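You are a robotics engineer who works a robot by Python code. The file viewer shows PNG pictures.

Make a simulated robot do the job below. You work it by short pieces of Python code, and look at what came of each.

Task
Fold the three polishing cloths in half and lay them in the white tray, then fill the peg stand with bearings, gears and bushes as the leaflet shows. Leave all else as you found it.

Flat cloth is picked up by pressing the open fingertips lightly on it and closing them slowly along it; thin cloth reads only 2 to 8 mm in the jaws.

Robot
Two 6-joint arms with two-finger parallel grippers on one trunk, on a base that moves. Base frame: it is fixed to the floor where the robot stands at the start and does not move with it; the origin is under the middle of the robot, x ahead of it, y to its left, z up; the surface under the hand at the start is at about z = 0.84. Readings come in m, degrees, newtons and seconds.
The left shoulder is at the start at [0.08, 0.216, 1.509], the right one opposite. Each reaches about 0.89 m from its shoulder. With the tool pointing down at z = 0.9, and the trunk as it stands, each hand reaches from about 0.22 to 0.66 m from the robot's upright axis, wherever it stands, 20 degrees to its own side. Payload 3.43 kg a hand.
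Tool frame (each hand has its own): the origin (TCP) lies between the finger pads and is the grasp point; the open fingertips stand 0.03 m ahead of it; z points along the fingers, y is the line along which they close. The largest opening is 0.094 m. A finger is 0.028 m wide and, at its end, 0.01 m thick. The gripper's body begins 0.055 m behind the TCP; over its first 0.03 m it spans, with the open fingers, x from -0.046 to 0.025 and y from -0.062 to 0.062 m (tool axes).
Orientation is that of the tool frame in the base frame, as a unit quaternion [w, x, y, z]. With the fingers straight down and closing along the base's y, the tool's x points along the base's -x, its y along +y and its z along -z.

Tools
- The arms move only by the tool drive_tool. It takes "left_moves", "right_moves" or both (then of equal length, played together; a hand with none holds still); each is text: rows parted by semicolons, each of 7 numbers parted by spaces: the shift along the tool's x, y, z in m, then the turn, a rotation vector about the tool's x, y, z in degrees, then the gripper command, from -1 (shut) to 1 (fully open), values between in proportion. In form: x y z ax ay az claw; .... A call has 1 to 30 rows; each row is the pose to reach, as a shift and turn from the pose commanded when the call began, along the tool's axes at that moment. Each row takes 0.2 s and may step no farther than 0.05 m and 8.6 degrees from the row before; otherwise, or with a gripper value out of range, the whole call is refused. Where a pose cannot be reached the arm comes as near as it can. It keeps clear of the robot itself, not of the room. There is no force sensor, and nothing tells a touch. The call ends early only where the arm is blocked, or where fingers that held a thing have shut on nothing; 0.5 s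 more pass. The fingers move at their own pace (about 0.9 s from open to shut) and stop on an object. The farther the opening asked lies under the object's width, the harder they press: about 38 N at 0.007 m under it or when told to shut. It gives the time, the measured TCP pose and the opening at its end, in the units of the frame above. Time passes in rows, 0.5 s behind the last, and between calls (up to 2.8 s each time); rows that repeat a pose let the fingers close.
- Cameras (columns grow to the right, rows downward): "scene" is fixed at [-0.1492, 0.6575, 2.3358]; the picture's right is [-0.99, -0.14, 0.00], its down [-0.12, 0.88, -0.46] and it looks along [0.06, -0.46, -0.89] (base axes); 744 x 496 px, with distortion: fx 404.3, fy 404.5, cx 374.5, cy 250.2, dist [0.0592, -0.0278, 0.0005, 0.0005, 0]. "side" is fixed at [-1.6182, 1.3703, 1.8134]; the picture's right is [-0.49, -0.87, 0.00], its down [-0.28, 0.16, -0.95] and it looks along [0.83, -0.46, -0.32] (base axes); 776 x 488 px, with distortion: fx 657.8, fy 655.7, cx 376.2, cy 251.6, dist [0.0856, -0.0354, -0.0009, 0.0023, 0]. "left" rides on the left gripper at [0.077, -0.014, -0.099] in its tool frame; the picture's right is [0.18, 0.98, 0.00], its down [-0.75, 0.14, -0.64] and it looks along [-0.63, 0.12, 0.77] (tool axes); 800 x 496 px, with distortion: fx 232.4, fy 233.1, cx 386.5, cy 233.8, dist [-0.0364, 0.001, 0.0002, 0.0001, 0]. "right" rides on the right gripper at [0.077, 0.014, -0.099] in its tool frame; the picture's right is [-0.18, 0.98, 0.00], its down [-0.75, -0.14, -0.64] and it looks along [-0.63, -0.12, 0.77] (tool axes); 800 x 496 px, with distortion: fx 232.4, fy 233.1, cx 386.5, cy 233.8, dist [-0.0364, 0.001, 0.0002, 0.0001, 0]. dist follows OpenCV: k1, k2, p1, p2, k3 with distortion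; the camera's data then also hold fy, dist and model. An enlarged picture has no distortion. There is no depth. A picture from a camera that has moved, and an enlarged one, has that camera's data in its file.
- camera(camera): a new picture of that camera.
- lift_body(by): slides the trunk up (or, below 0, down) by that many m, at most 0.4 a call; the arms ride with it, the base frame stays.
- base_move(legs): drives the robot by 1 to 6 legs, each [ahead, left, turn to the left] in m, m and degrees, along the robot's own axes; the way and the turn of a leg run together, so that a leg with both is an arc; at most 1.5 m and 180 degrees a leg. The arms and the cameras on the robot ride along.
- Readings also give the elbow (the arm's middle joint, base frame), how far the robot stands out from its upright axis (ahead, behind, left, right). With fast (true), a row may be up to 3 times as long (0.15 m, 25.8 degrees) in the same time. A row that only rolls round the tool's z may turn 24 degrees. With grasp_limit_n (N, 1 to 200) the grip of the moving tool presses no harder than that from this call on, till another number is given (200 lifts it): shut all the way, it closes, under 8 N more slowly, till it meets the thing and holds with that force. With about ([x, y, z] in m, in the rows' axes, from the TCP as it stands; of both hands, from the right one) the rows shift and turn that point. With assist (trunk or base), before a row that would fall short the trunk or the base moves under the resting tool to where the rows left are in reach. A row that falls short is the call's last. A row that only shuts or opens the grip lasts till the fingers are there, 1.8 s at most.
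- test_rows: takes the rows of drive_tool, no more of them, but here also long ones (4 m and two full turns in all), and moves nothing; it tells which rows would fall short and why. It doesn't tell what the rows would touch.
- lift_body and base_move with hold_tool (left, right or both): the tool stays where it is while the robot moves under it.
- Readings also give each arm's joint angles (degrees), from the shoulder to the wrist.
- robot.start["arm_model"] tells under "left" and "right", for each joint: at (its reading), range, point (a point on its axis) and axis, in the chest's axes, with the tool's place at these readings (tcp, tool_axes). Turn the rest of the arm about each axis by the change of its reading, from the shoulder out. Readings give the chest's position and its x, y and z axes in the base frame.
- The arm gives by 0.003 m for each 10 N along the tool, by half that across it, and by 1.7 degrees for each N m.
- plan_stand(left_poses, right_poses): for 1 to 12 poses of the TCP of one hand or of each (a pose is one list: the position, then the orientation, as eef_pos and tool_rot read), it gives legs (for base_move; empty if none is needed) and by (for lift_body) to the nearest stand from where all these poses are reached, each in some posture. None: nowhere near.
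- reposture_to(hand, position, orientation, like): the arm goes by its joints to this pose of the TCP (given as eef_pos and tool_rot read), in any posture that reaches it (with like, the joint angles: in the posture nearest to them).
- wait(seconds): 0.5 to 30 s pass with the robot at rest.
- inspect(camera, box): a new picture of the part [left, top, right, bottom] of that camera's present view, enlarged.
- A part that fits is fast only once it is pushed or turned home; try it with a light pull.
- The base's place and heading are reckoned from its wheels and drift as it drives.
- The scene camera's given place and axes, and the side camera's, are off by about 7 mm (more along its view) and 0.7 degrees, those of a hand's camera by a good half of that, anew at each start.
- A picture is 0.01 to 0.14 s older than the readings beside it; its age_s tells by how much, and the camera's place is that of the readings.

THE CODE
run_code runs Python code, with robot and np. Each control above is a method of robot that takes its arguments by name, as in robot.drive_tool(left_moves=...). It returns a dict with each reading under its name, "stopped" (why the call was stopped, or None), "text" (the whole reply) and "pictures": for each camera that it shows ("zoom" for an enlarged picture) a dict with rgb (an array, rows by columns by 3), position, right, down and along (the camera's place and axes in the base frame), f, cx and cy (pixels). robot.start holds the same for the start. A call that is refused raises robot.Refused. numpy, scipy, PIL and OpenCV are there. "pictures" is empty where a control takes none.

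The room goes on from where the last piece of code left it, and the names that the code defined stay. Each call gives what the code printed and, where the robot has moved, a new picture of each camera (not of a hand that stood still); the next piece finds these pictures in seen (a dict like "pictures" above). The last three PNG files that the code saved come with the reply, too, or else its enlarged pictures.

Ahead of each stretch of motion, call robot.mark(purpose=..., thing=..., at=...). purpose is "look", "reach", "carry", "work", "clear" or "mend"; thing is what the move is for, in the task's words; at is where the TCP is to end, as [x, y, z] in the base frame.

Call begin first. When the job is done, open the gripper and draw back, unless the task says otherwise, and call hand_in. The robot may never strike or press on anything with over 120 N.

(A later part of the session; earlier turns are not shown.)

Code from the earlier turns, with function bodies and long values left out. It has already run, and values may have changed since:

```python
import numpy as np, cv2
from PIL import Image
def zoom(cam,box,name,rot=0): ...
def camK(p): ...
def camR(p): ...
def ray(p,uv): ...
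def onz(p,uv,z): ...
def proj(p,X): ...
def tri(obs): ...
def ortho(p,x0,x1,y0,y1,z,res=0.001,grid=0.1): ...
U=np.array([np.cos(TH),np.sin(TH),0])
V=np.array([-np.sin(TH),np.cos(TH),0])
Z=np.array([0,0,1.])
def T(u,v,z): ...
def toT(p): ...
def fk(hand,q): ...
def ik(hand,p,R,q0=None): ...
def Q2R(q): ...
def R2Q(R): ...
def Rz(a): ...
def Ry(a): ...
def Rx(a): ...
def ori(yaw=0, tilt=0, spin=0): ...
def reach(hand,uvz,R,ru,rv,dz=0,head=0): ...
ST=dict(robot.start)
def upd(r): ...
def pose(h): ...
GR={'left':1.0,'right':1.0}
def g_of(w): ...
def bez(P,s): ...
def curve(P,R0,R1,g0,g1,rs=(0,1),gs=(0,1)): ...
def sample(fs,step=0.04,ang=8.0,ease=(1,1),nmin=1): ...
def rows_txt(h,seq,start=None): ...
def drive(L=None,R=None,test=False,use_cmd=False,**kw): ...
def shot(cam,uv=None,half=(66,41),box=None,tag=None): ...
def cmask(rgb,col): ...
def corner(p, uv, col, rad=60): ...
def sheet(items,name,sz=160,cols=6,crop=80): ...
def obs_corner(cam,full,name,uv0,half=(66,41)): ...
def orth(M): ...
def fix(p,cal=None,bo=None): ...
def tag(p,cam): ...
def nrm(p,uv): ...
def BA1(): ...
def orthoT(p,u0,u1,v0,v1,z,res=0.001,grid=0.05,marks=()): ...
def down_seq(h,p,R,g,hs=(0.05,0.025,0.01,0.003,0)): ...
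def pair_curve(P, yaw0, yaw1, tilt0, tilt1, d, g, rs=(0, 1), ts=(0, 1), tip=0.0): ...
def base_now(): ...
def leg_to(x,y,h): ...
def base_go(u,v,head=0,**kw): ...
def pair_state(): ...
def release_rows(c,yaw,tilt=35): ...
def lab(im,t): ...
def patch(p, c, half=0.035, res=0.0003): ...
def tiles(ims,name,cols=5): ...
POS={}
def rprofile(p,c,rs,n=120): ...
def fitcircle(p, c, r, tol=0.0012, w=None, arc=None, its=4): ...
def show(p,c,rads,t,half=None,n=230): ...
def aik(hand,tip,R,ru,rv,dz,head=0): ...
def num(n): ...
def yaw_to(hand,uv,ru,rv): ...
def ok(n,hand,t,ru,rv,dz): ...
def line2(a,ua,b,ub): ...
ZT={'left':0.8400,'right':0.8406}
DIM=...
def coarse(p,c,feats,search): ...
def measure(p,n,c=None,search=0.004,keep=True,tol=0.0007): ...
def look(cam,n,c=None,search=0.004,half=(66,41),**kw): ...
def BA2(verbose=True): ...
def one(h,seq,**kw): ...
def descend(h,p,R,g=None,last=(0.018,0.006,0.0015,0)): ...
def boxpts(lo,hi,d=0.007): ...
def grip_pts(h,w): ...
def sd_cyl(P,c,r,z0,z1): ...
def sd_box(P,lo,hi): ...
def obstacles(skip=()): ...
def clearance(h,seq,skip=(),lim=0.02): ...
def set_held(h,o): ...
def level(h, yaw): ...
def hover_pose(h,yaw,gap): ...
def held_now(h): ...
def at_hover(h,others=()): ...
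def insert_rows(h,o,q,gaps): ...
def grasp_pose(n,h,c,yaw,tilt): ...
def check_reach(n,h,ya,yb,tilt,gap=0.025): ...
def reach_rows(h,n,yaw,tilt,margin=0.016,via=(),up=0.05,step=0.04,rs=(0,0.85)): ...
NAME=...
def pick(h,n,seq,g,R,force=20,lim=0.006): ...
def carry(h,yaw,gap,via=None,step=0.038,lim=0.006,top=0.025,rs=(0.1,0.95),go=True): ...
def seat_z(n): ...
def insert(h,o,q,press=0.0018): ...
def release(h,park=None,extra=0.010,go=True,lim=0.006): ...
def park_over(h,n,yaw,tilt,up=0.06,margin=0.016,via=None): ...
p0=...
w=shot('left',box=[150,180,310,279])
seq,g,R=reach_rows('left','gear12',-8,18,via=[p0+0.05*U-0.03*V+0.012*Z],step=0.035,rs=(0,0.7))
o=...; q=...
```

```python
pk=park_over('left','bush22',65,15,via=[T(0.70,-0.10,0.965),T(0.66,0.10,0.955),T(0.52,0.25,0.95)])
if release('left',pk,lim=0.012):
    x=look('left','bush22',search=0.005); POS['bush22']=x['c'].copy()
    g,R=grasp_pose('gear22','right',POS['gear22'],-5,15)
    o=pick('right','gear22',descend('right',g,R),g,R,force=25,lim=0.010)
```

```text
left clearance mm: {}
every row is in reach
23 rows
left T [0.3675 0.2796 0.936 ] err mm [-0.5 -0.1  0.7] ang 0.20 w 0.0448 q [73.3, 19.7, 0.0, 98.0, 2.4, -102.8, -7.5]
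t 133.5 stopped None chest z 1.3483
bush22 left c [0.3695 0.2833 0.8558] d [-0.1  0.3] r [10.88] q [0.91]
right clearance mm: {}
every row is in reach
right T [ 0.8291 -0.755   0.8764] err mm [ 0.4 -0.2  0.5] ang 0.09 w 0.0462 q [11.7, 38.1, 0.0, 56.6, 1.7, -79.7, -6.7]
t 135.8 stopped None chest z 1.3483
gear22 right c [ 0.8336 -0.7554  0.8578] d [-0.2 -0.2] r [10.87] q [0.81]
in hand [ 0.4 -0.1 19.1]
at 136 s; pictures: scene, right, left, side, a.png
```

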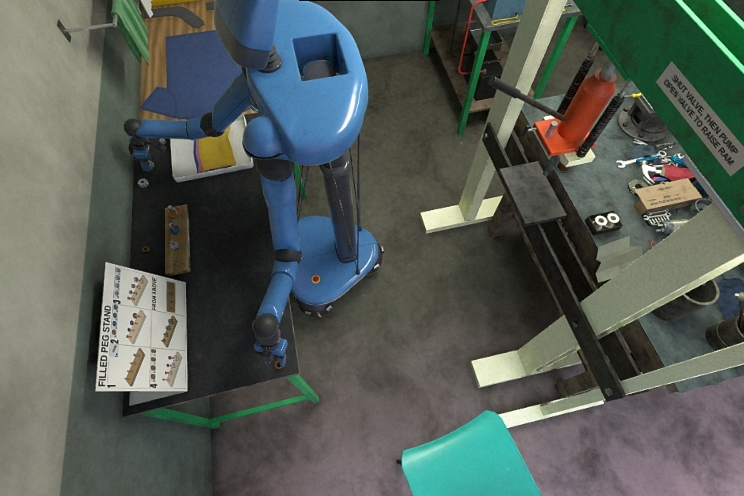

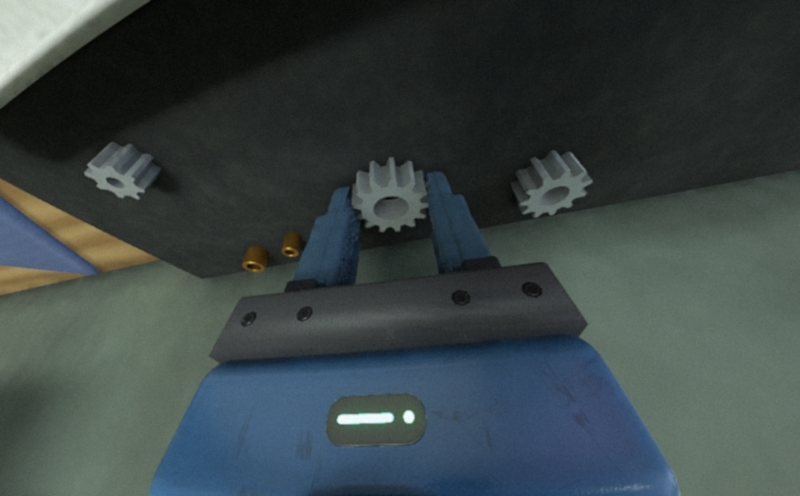

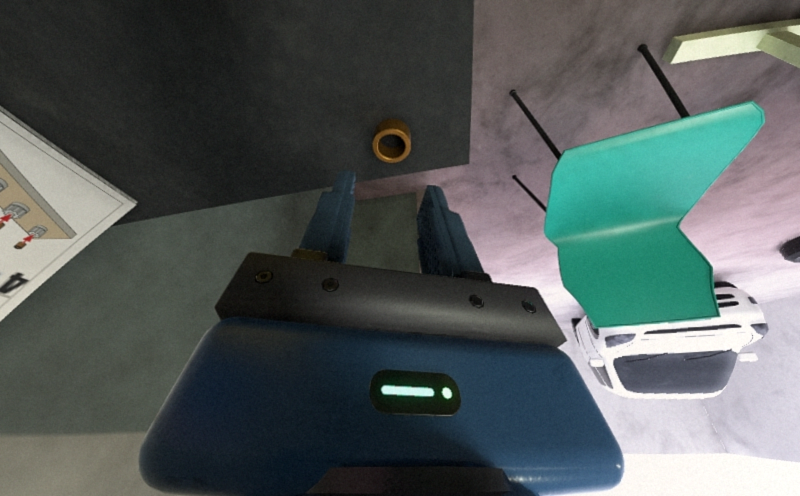

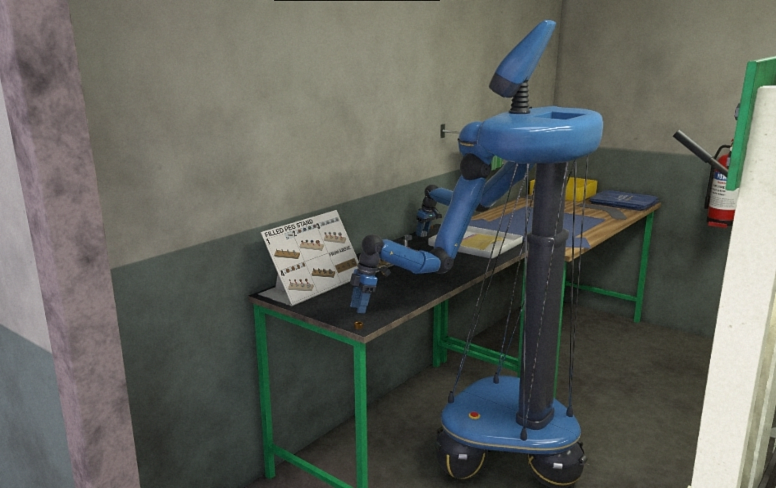

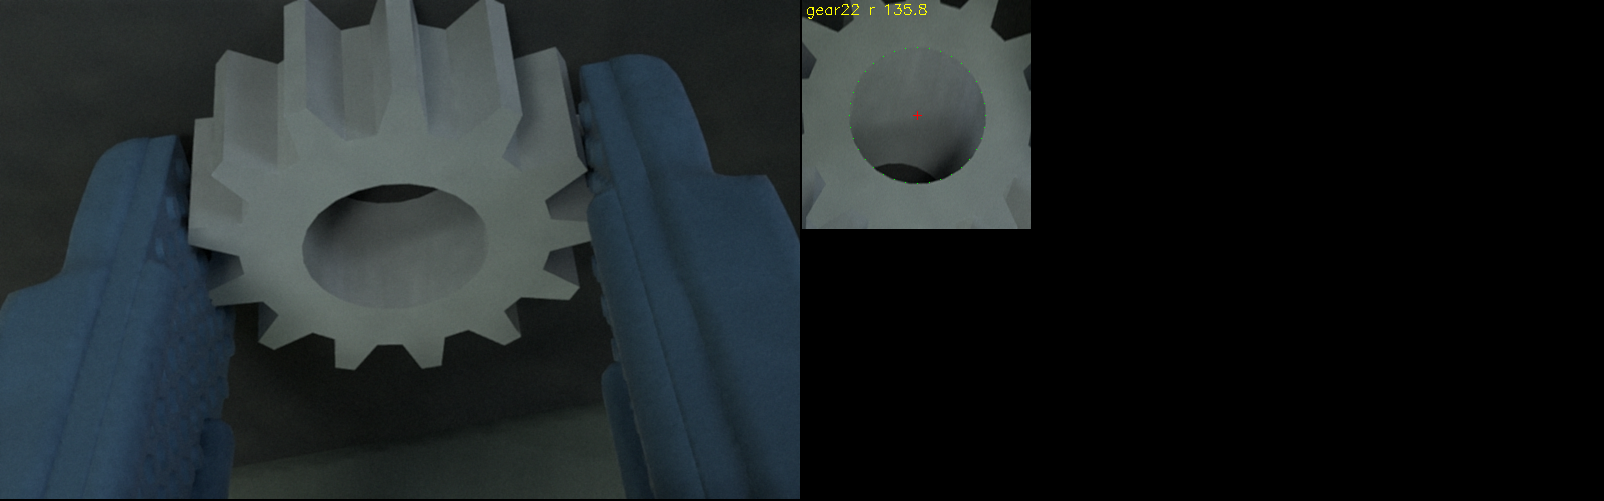

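```python
if carry('right',14,0.038,step=0.038,top=0.010,lim=0.010): o,q,oo=at_hover('right',('p17',))
```

```text
13 rows
right clearance mm: {}
every row is in reach
right T [ 0.7084 -0.4483  0.9919] err mm [ 0.5  1.2 -0.7] ang 0.28 w 0.0458 q [-21.5, 26.2, 0.0, 98.6, -2.1, -110.1, 6.7]
t 138.8 stopped None chest z 1.3483
gear22 right c [ 0.7128 -0.4473  0.9733] d [-121.1  307.9] r [10.85] q [1.]
   slip mm [ 0.06 -0.02  0.  ] dr -0.019
p22 right c [ 0.7122 -0.448   0.918 ] d [-0.1  0.4] r [8.47] q [0.8]
   peg - part mm [-0.54 -0.71]
p17 right c [ 0.7127 -0.3631  0.916 ] d [-0.1  0.3] r [6.01] q [0.97]
at 139 s; pictures: scene, right, side, a.png, b.png
```

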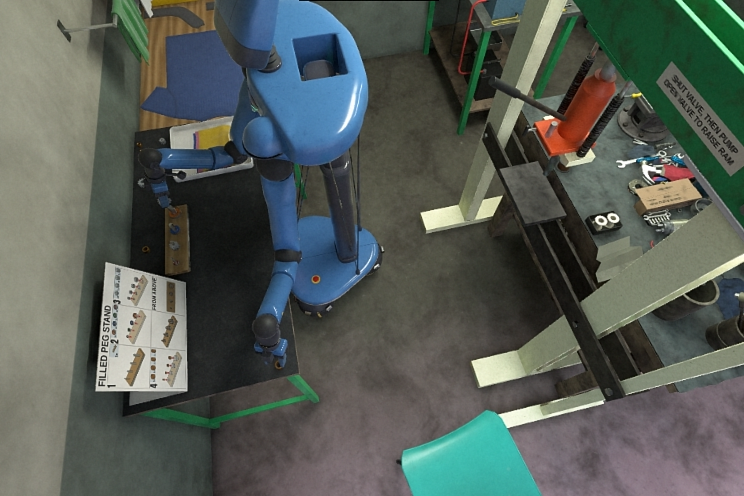

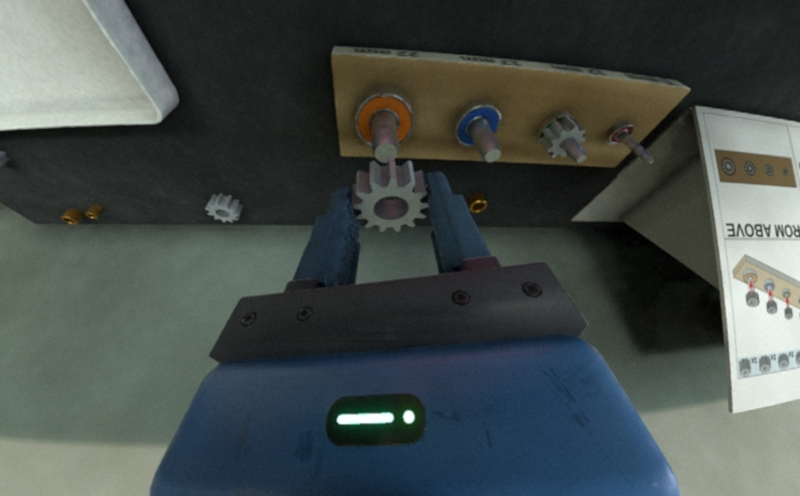

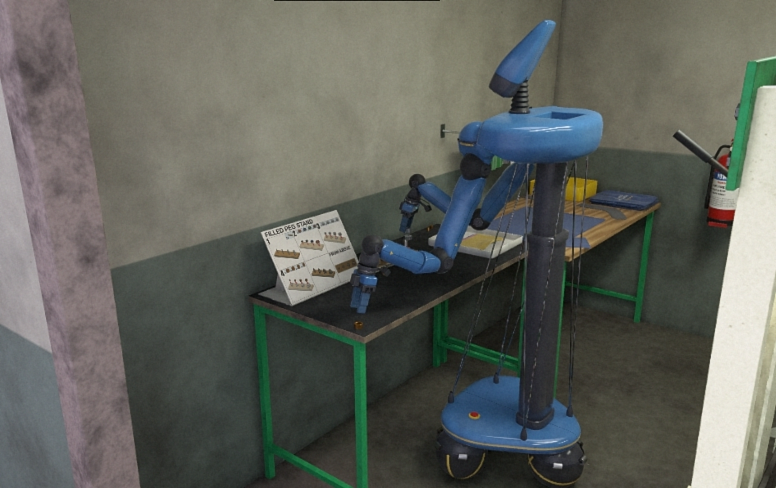

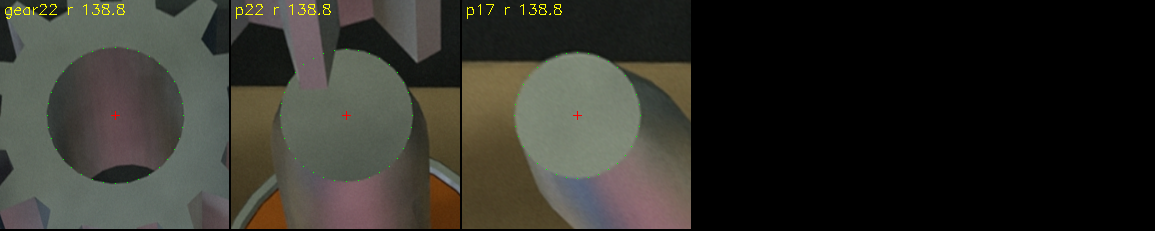

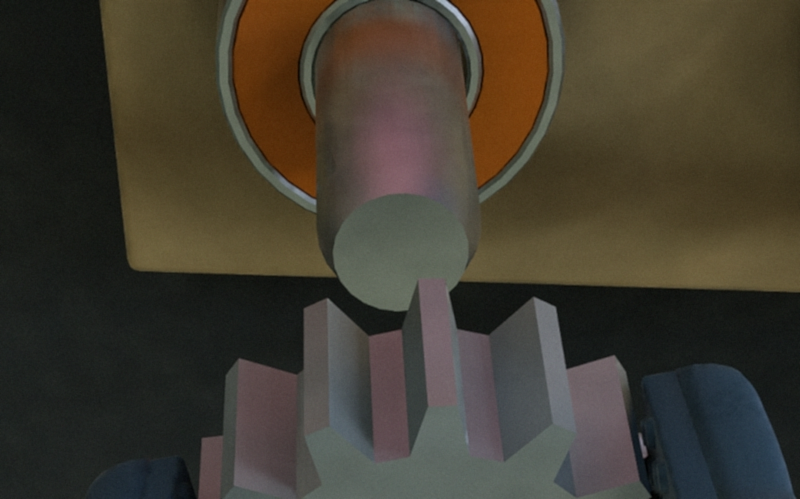

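```python
a=insert('right',o,q)
check_reach('gear17','right',0,20,15,0.032)
```

```text
right T [ 0.7085 -0.4492  0.9124] err mm [ 0.7 -0.2  1.4] ang 0.31 w 0.0458 q [-21.5, 21.3, 0.0, 91.0, -2.2, -97.3, 7.1]
t 140.9 stopped None chest z 1.3483
bottom - seat mm -0.39
  pick [  2.  40.   0.  53.   1. -78.  -2.] 0.0 [ 0.476 -0.646  1.095]
  pick+ [  2.  41.   0.  64.   1. -90.  -2.] 0.0 [ 0.479 -0.646  1.097]
  hover [ -30.   31.    0.   89.   -3. -105.    9.] 0.0 [ 0.403 -0.529  1.055]
  seat [-30.  27.   0.  82.  -2. -94.   9.] 0.0 [ 0.386 -0.538  1.042]
at 141 s; pictures: scene, right, side, c.png
```

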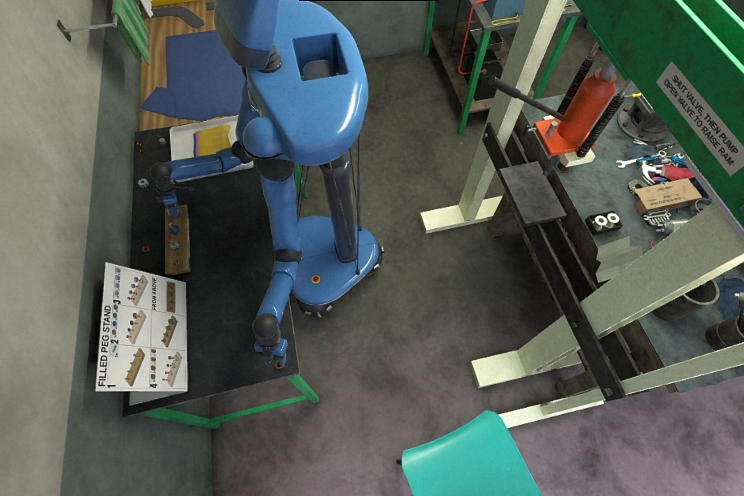

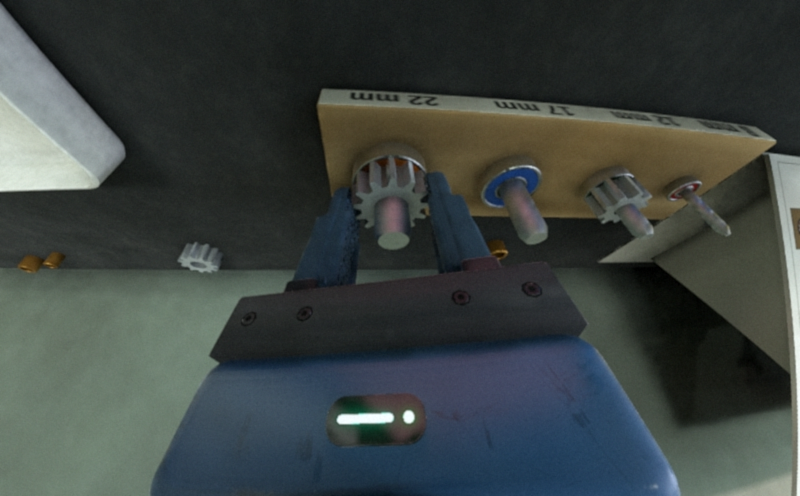

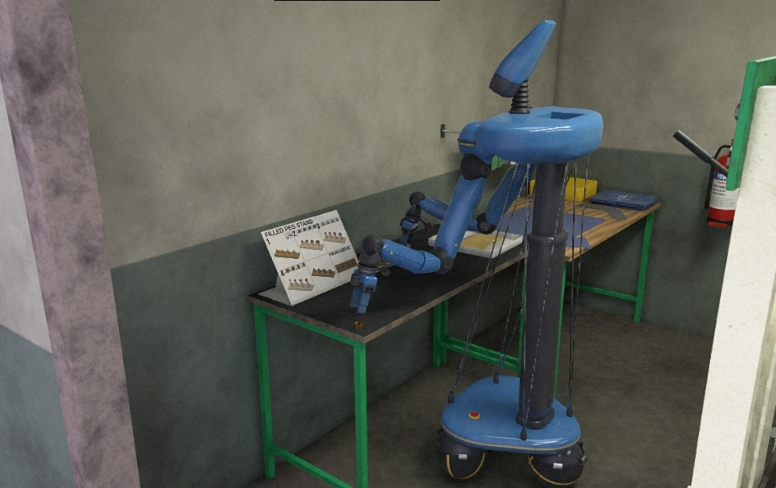

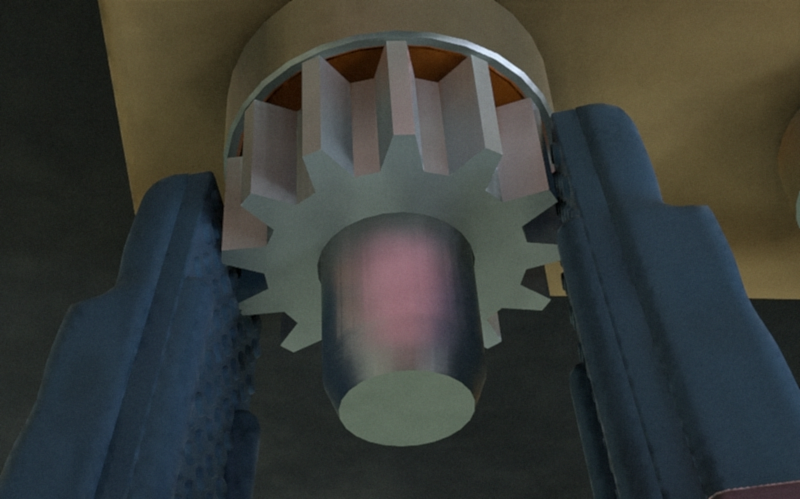

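```python
if release('right'):
    p0,_=pose('right')
    seq,g,R=reach_rows('right','gear17',0,15,via=[p0+0.04*U-0.07*V+0.012*Z],step=0.038,rs=(0,0.7))
    o=pick('right','gear17',seq,g,R,force=22,lim=0.010)
```

```text
right clearance mm: {}
every row is in reach
5 rows
right T [ 0.7082 -0.4494  0.9654] err mm [ 0.4 -0.4  0.4] ang 0.31 w 0.0592 q [-21.5, 24.1, 0.0, 96.7, -2.3, -105.8, 6.7]
t 142.8 stopped None chest z 1.3483
right clearance mm: {'fing-p22': (np.float64(16.8), 0)}
every row is in reach
right T [ 0.8474 -0.6573  0.875 ] err mm [-0.6  0.4 -0.9] ang 0.22 w 0.0381 q [2.3, 39.6, 0.0, 53.6, 0.7, -78.0, -2.2]
t 147.4 stopped None chest z 1.3483
gear17 right c [ 0.853  -0.6573  0.8579] d [-0.2  0.3] r [8.43] q [0.72]
in hand [-0.9 -0.1 18. ]
at 147 s; pictures: scene, right, side, a.png
```

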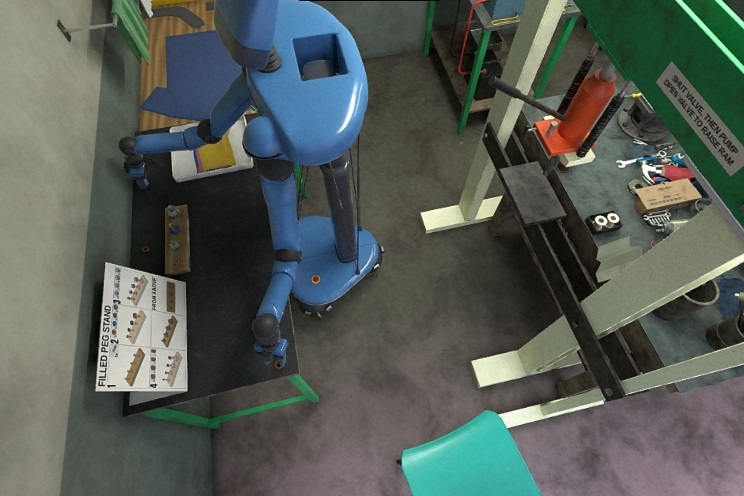

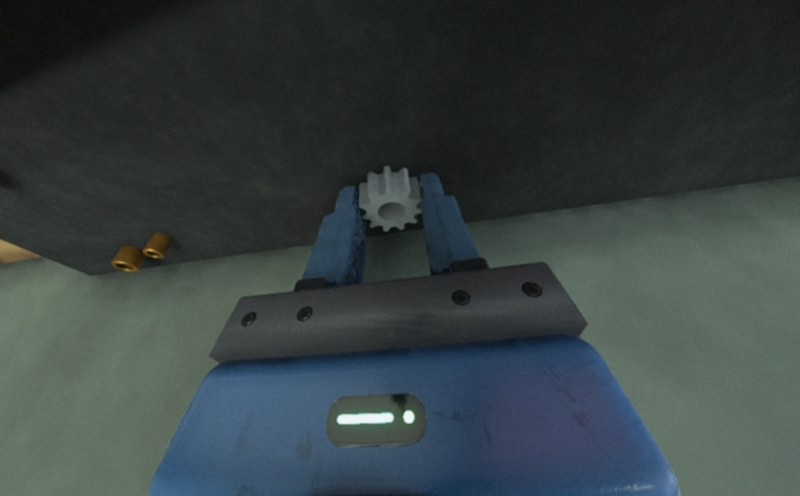

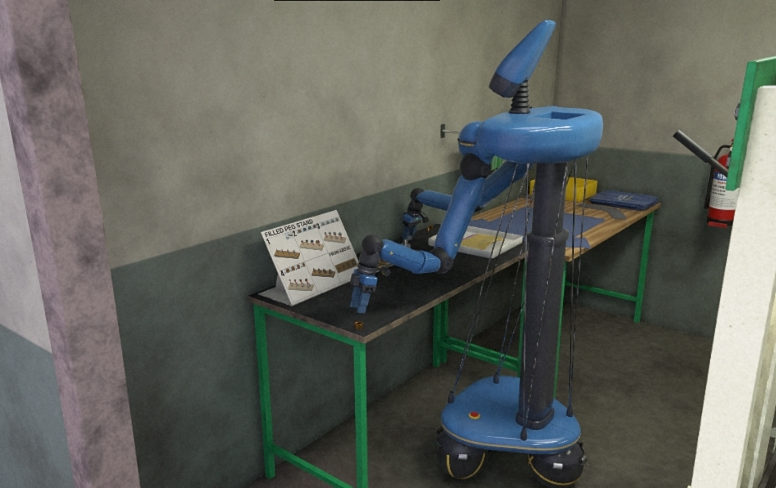

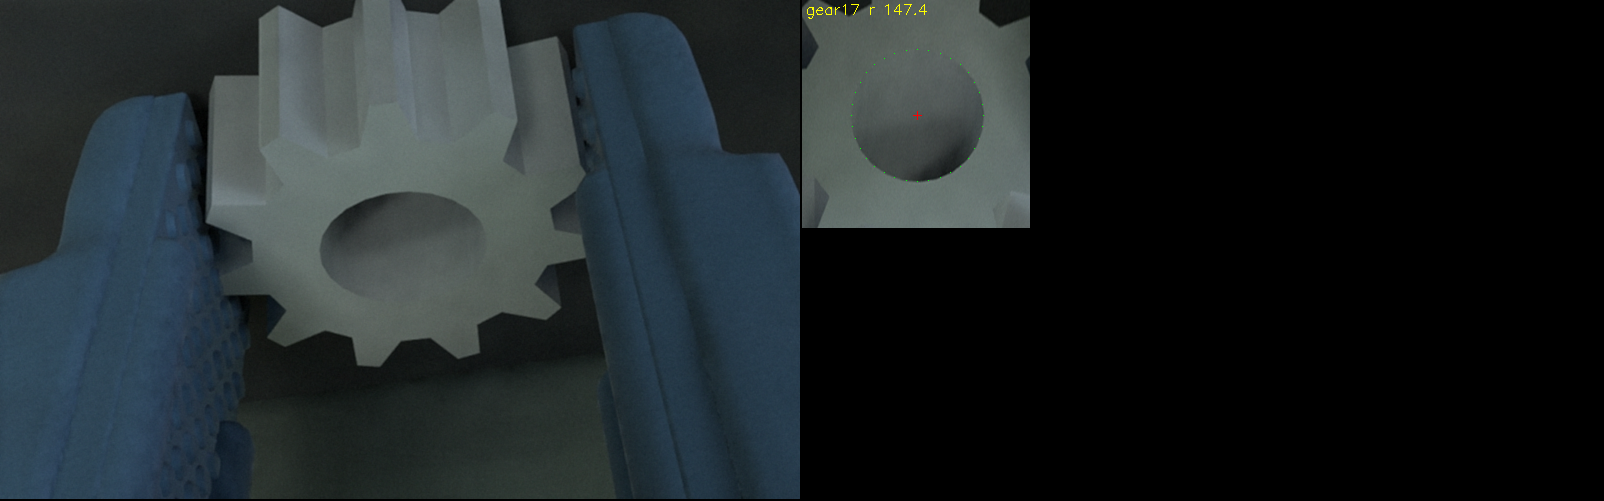

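```python
if carry('right',20,0.033,step=0.038,top=0.014,lim=0.010): o,q,oo=at_hover('right')
```

```text
12 rows
right clearance mm: {}
every row is in reach
right T [ 0.7091 -0.3646  0.9852] err mm [1.5 0.7 1.1] ang 0.27 w 0.0381 q [-29.6, 30.8, 0.0, 89.4, -2.5, -105.3, 9.0]
t 150.4 stopped None chest z 1.3483
gear17 right c [ 0.7143 -0.3627  0.9681] d [-138.8  294.9] r [8.42] q [1.]
   slip mm [ 0.01 -0.02  0.  ] dr -0.014
p17 right c [ 0.7126 -0.363   0.916 ] d [-0.2  0.4] r [5.98] q [0.97]
   peg - part mm [-1.72 -0.31]
at 150 s; pictures: scene, right, side, a.png, b.png
```

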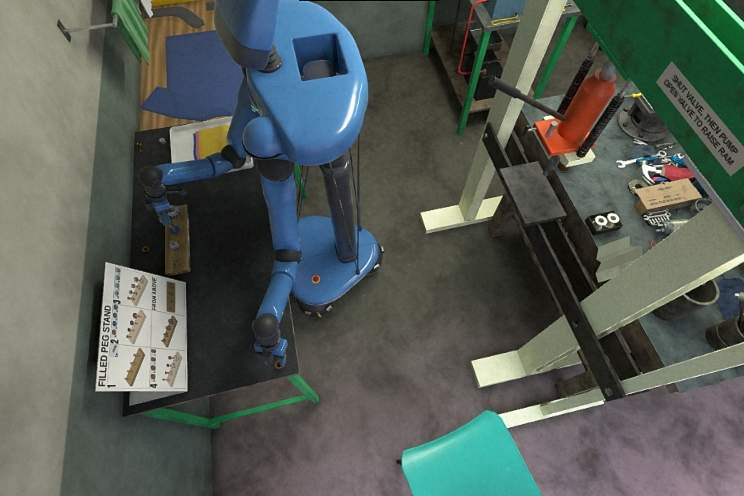

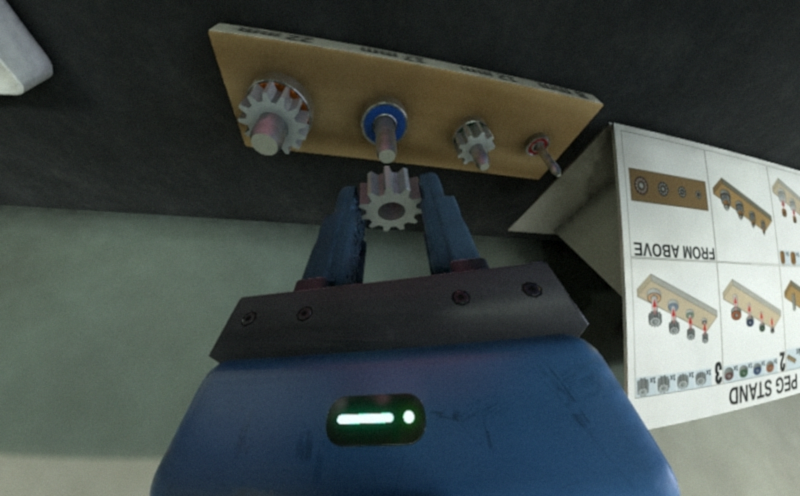

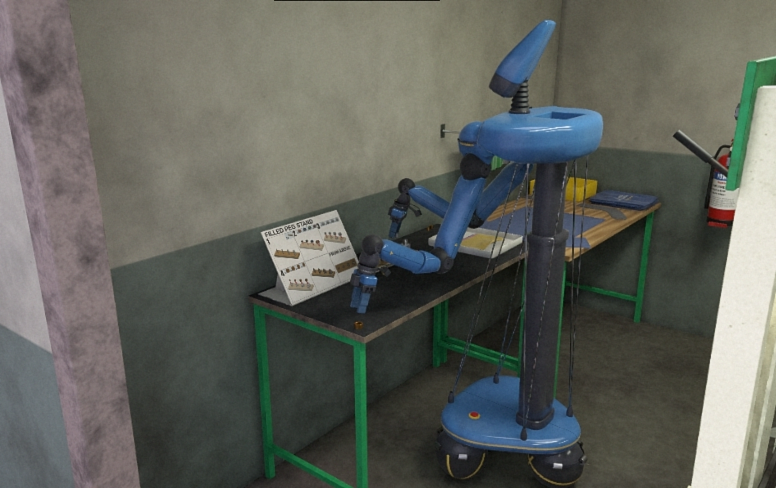

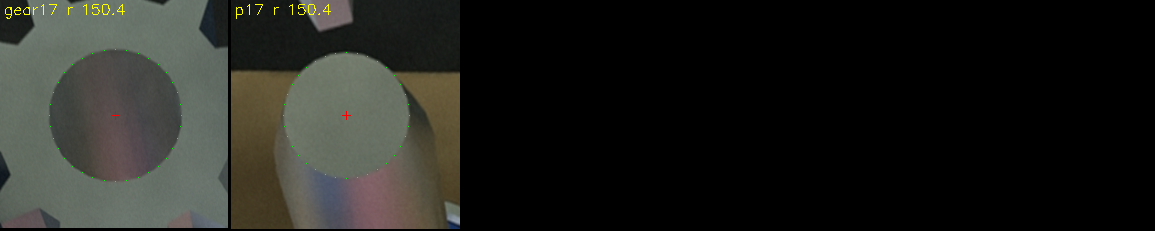

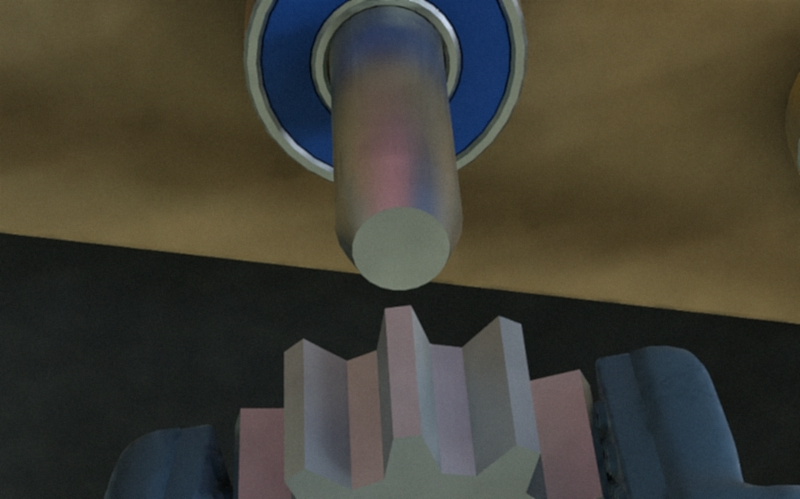

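```python
a=insert('right',o,q)
check_reach('gear8','right',-24,22,12,0.022)
```

```text
right T [ 0.7074 -0.3651  0.9084] err mm [ 0.  -0.2  0.9] ang 0.18 w 0.0381 q [-29.6, 26.5, 0.0, 82.0, -2.5, -93.5, 9.6]
t 152.5 stopped None chest z 1.3484
bottom - seat mm -0.88
  pick [ 25.  36.   0.  61.   0. -85.  -1.] 0.0 [ 0.435 -0.736  1.076]
  pick+ [ 25.  37.   0.  71.   0. -96.  -1.] 0.0 [ 0.441 -0.739  1.082]
  hover [-42.  48.   0.  55.  -4. -92.  19.] 0.0 [ 0.434 -0.44   1.133]
  seat [-42.  48.   0.  44.  -4. -81.  20.] 0.0 [ 0.433 -0.44   1.132]
at 153 s; pictures: scene, right, side, c.png
```

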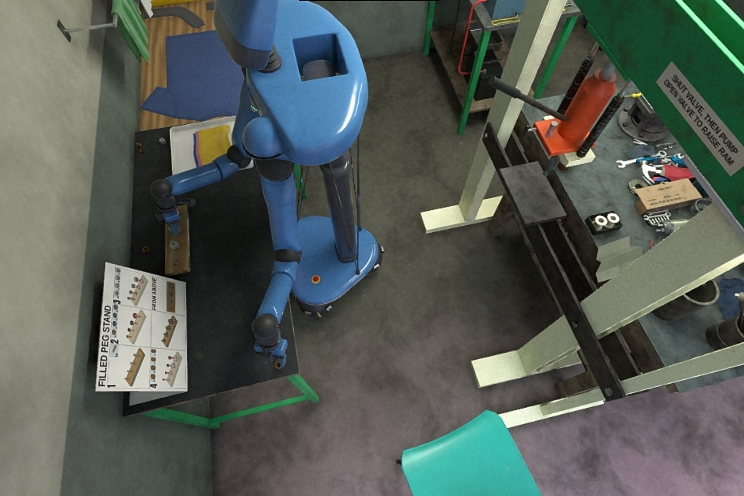

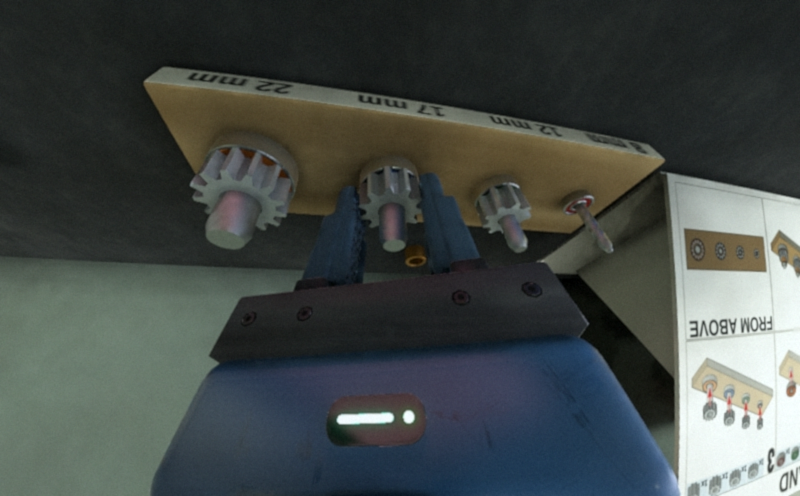

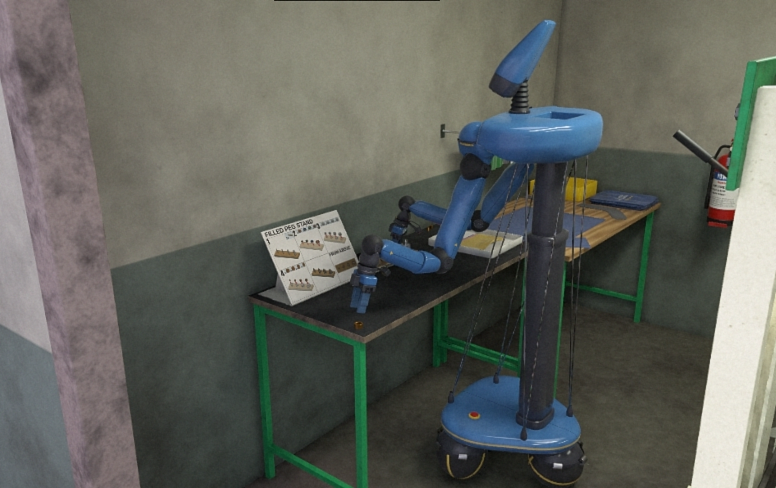

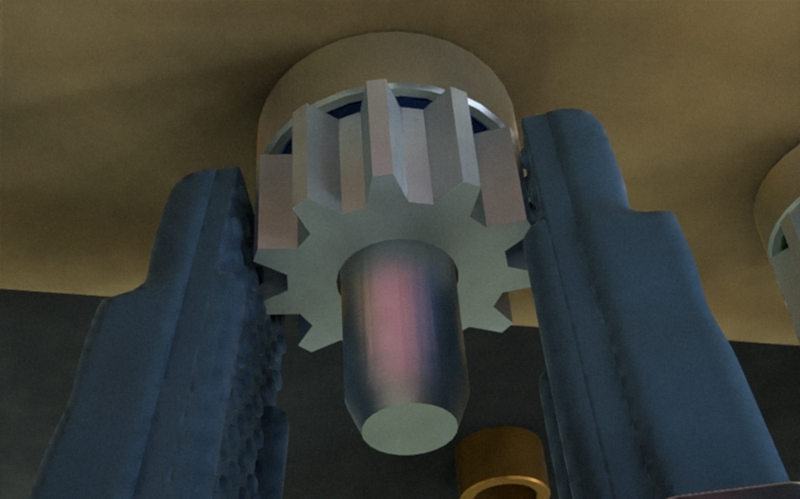

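```python
def approach(h,n,yaw,tilt,via,up=0.05,margin=0.014,lim=0.010,step=0.045):
    g,R=grasp_pose(n,h,POS[n],yaw,tilt); p0,R0=pose(h)
    seq=sample([curve([p0]+via+[g+(up+0.035)*Z,g+up*Z],R0,R,GR[h],g_of(DIM[n][0]+margin),rs=(0,0.95),gs=(0.1,0.6))],step=step)[0]
    cl=clearance(h,seq); r=one(h,seq,test=True)
    if cl<lim or 'every row' not in r['text']: print('NOT MOVED'); return False
    robot.mark(purpose='reach',thing=NAME[n],at=[float(x) for x in g])
    r=one(h,seq); x=look(h,n,search=0.004)
    if x['q'][0]>0.5: POS[n]=x['c'].copy()
    tiles([x['p']['rgb'],x['img']],'a.png',2)
    return True
if release('right'):
    p0,_=pose('right')
    if approach('right','gear8',-24,12,[p0+0.04*U-0.08*V+0.02*Z,T(0.79,-0.70,0.97)]):
        f=fix(shot('right',box=[200,0,600,248])); Image.fromarray(orthoT(f,0.68,0.80,-0.97,-0.80,0.876,0.0003,grid=0.01)).save('b.png')
        g,R=grasp_pose('gear8','right',POS['gear8'],-24,12); clearance('right',descend('right',g,R),skip=('gear8',))
```

```text
right clearance mm: {'fing-gear22': (np.float64(15.3), 0)}
every row is in reach
5 rows
right T [ 0.7071 -0.3652  0.963 ] err mm [-0.2 -0.3  0.1] ang 0.16 w 0.0511 q [-29.6, 29.0, 0.0, 88.1, -2.6, -102.0, 9.2]
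t 154.5 stopped None chest z 1.3483
right clearance mm: {'fing-p17': (np.float64(18.4), 0), 'fing-p22': (np.float64(18.5), 1)}
every row is in reach
right T [ 0.7652 -0.886   0.9259] err mm [0.6 0.3 0.3] ang 0.42 w 0.0403 q [24.6, 36.5, 0.0, 68.8, -0.1, -93.2, -0.8]
t 157.7 stopped None chest z 1.3483
gear8 right c [ 0.7682 -0.8881  0.8576] d [ 0.1 -0.2] r [3.93] q [1.]
right clearance mm: {'fing-tray': (np.float64(10.2), 4)}
at 158 s; pictures: scene, right, side, a.png, b.png
```

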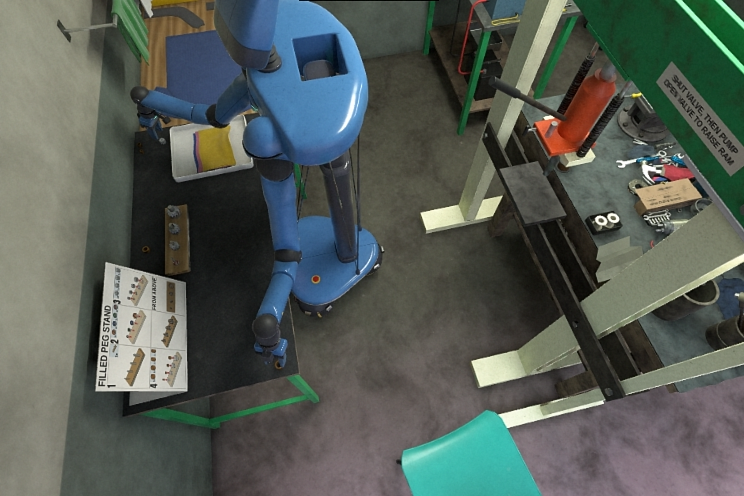

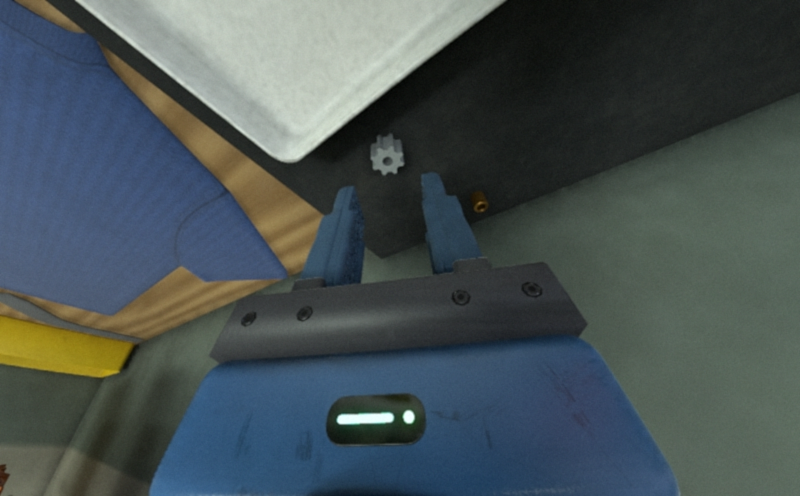

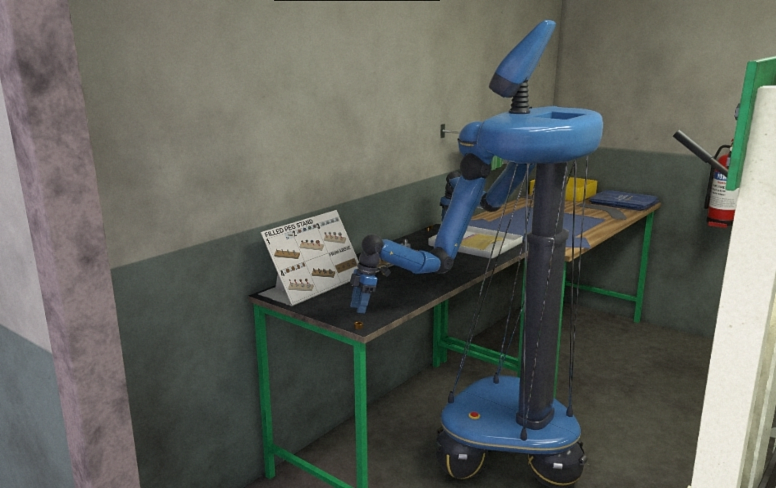

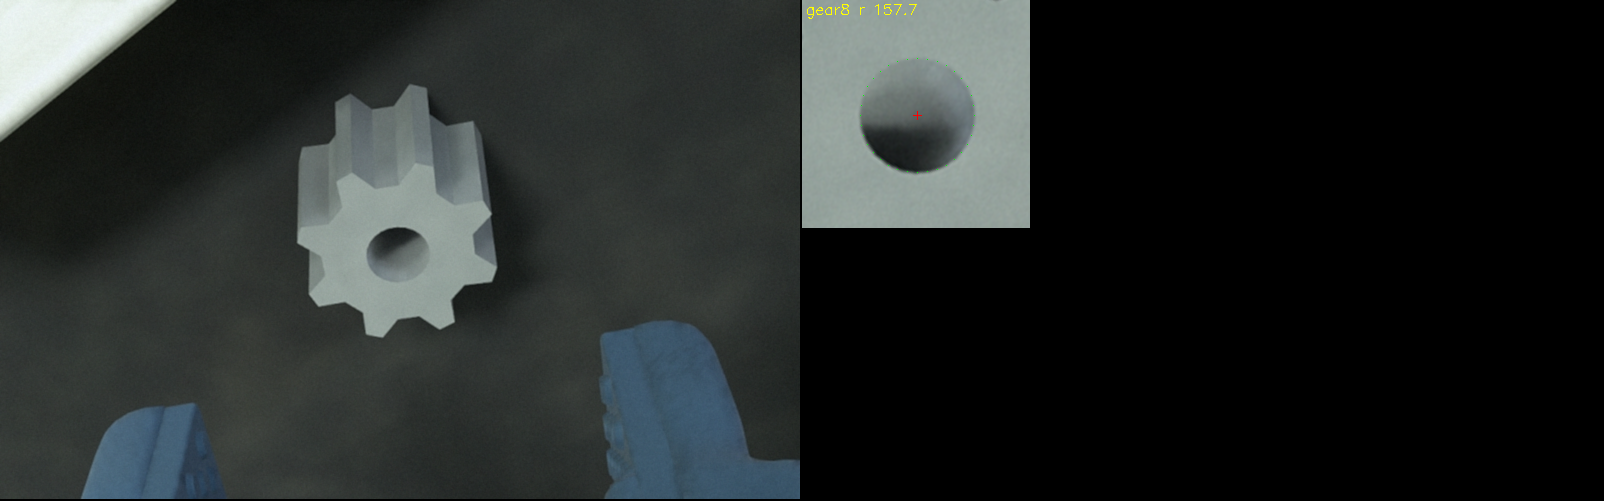

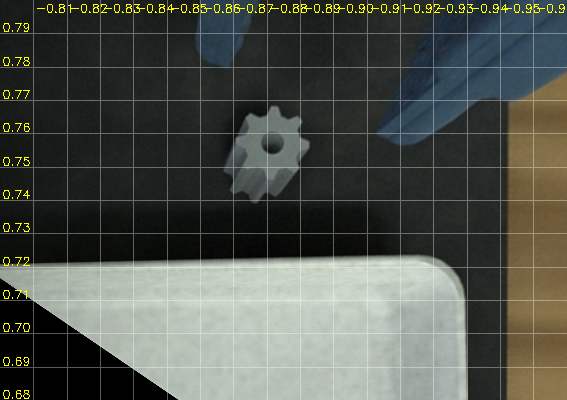

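```python
o=pick('right','gear8',descend('right',g,R),g,R,force=18,lim=0.008)
if o is not None and 0.019<ST['right_width']<0.027 and o['q'][0]>0.5:
    Image.fromarray(o['p']['rgb']).save('c.png')
    p0,_=pose('right')
    via=[p0+0.07*Z,p0+0.11*Z+0.02*V,T(0.77,-0.55,0.985),T(0.72,-0.28,0.99),T(0.711,-0.211,0.99)]
    if carry('right',22,0.022,via=via,step=0.044,lim=0.008): o,q,oo=at_hover('right')
```

```text
right clearance mm: {'fing-tray': (np.float64(10.2), 4)}
every row is in reach
right T [ 0.7652 -0.8864  0.8751] err mm [ 0.6  0.1 -0.5] ang 0.28 w 0.0231 q [24.7, 35.9, 0.0, 60.7, 0.2, -84.8, -0.4]
t 160.5 stopped None chest z 1.3483
gear8 right c [ 0.7686 -0.888   0.8576] d [0.4 0.1] r [3.92] q [0.83]
in hand [-0.  -0.1 17.9]
18 rows
right clearance mm: {'fing-tray': (np.float64(16.0), 0)}
every row is in reach
right T [ 0.7094 -0.2115  0.9701] err mm [-0.6  0.   0.6] ang 0.21 w 0.0231 q [-41.8, 47.8, 0.0, 55.8, -3.8, -92.2, 19.4]
t 164.6 stopped None chest z 1.3483
gear8 right c [ 0.7129 -0.2102  0.9526] d [-55.3 677.9] r [3.94] q [1.]
   slip mm [ 0.03 -0.03  0.  ] dr 0.018
p8 right c [ 0.7133 -0.2101  0.912 ] d [-0.2  0.1] r [1.51] q [0.96]
   peg - part mm [0.34 0.06]
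at 165 s; pictures: scene, right, side, c.png, a.png, b.png
```

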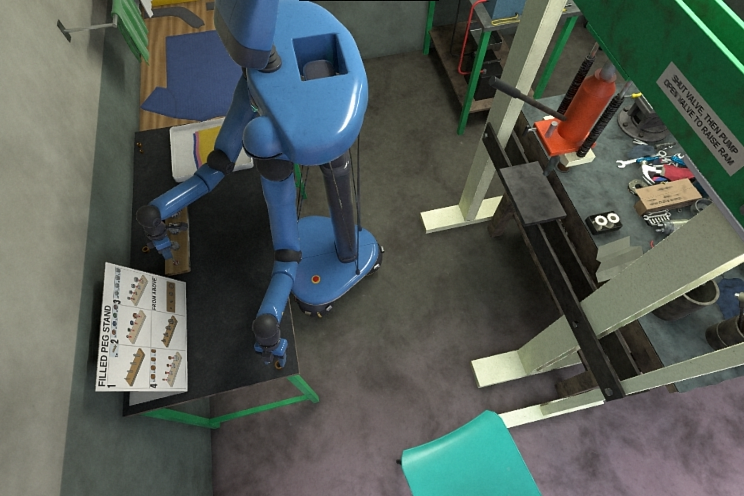

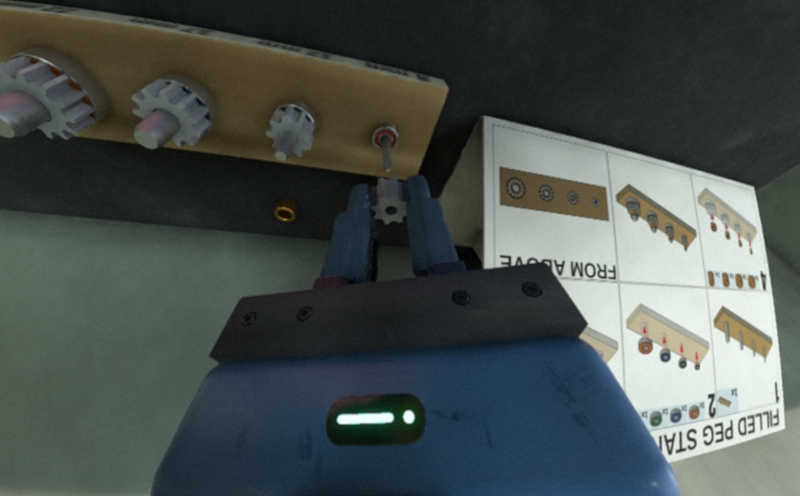

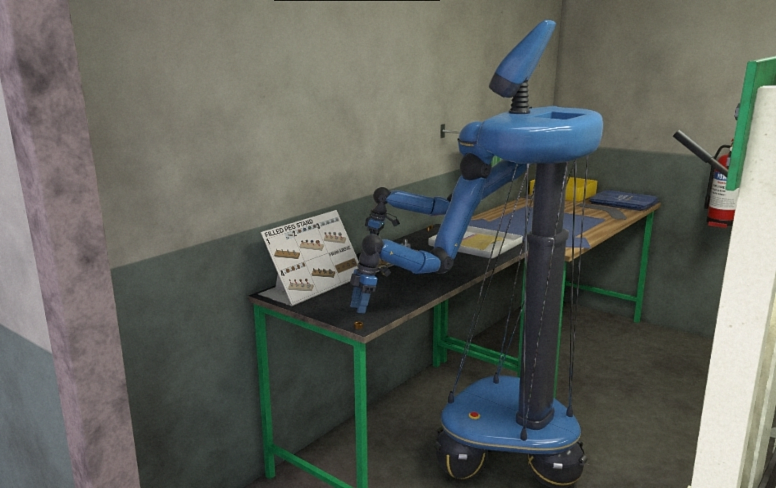

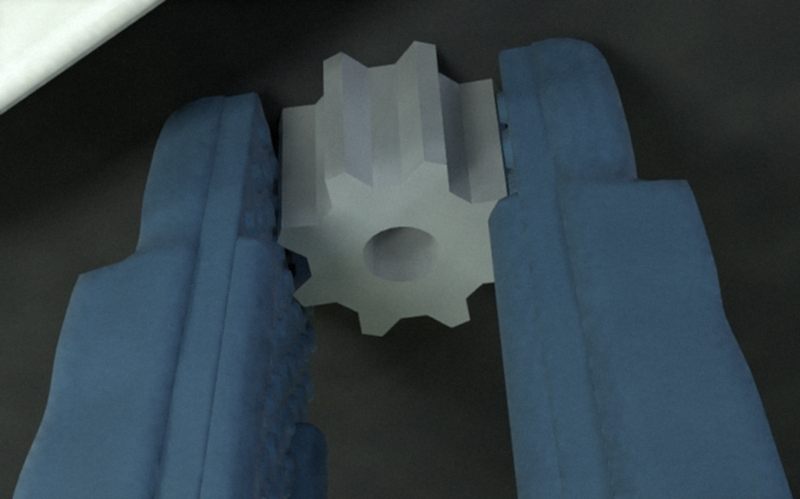

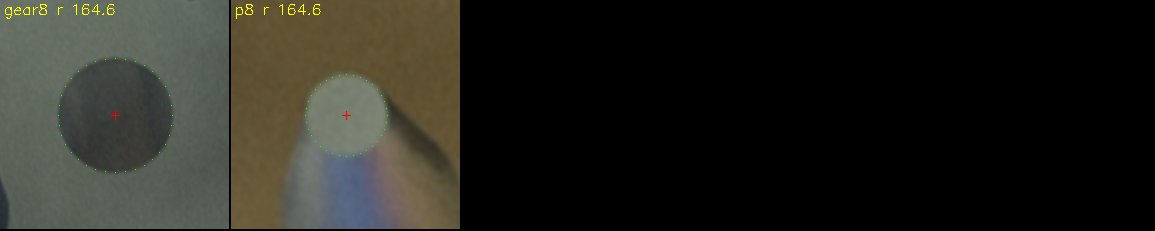

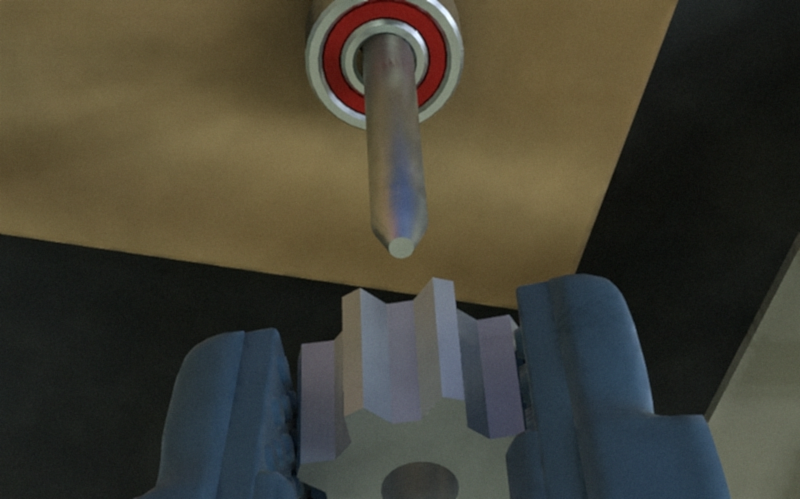

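```python
a=insert('right',o,q)
def grasp_pose(n,h,c,yaw,tilt):
    R=ori(yaw,tilt); t=np.radians(tilt)
    cl=0.002
    ztip=ZT[h]+cl+0.013*np.sin(t); zm=(ztip+ZT[h]+DIM[n][1])/2
    dx=0.003 if tilt>18 else 0.002
    tip=T(c[0],c[1],ztip)+(Rz(yaw)@U)*((zm-ztip)*np.tan(t)+dx)
    return tip-0.03*R[:,2],R
for t in (20,23): print(t); check_reach('bush8','right',-7,22,t,0.018)
for t in (25,28): print(t); check_reach('bush12','right',-6,25,t,0.018)
```

```text
right T [ 0.7101 -0.2118  0.905 ] err mm [ 0.3 -0.4  2.1] ang 0.25 w 0.0231 q [-41.7, 47.6, 0.0, 44.4, -3.9, -80.6, 20.2]
t 166.5 stopped None chest z 1.3484
bottom - seat mm 0.32
20
  pick [ 19.  47.   0.  38.   5. -66. -13.] 0.0 [ 0.49  -0.732  1.13 ]
  pick+ [ 19.  46.   0.  54.   4. -80. -12.] 0.0 [ 0.485 -0.73   1.122]
  hover [-43.  42.   0.  65.  -7. -88.  20.] 0.0 [ 0.412 -0.453  1.103]
  seat [-43.  41.   0.  59.  -7. -81.  21.] 0.0 [ 0.409 -0.456  1.098]
23
  pick [ 20.  44.   0.  44.   5. -65. -14.] 0.0 [ 0.477 -0.729  1.113]
  pick+ [ 20.  43.   0.  58.   5. -79. -13.] 0.0 [ 0.474 -0.728  1.11 ]
  hover [-43.  40.   0.  68.  -8. -86.  20.] 0.0 [ 0.404 -0.458  1.093]
  seat [-43.  38.   0.  62.  -8. -79.  21.] 0.0 [ 0.4   -0.461  1.088]
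25
  pick [ 23.  51.   0.  29.   9. -57. -21.] 0.0 [ 0.496 -0.757  1.151]
  pick+ [ 23.  48.   0.  49.   8. -73. -18.] 0.0 [ 0.484 -0.752  1.132]
  hover [-37.  30.   0.  85.  -5. -90.  11.] 0.0 [ 0.385 -0.507  1.053]
  seat [-37.  28.   0.  80.  -5. -84.  12.] 0.0 [ 0.378 -0.513  1.047]
28
  pick [ 24.  47.   0.  36.  10. -57. -21.] 0.0 [ 0.482 -0.752  1.13 ]
  pick+ [ 24.  45.   0.  53.   9. -71. -18.] 0.0 [ 0.474 -0.749  1.119]
  hover [-37.  28.   0.  87.  -6. -88.  11.] 0.0 [ 0.377 -0.512  1.046]
  seat [-37.  26.   0.  82.  -6. -81.  12.] 0.0 [ 0.369 -0.518  1.04 ]
at 167 s; pictures: scene, right, side, c.png
```

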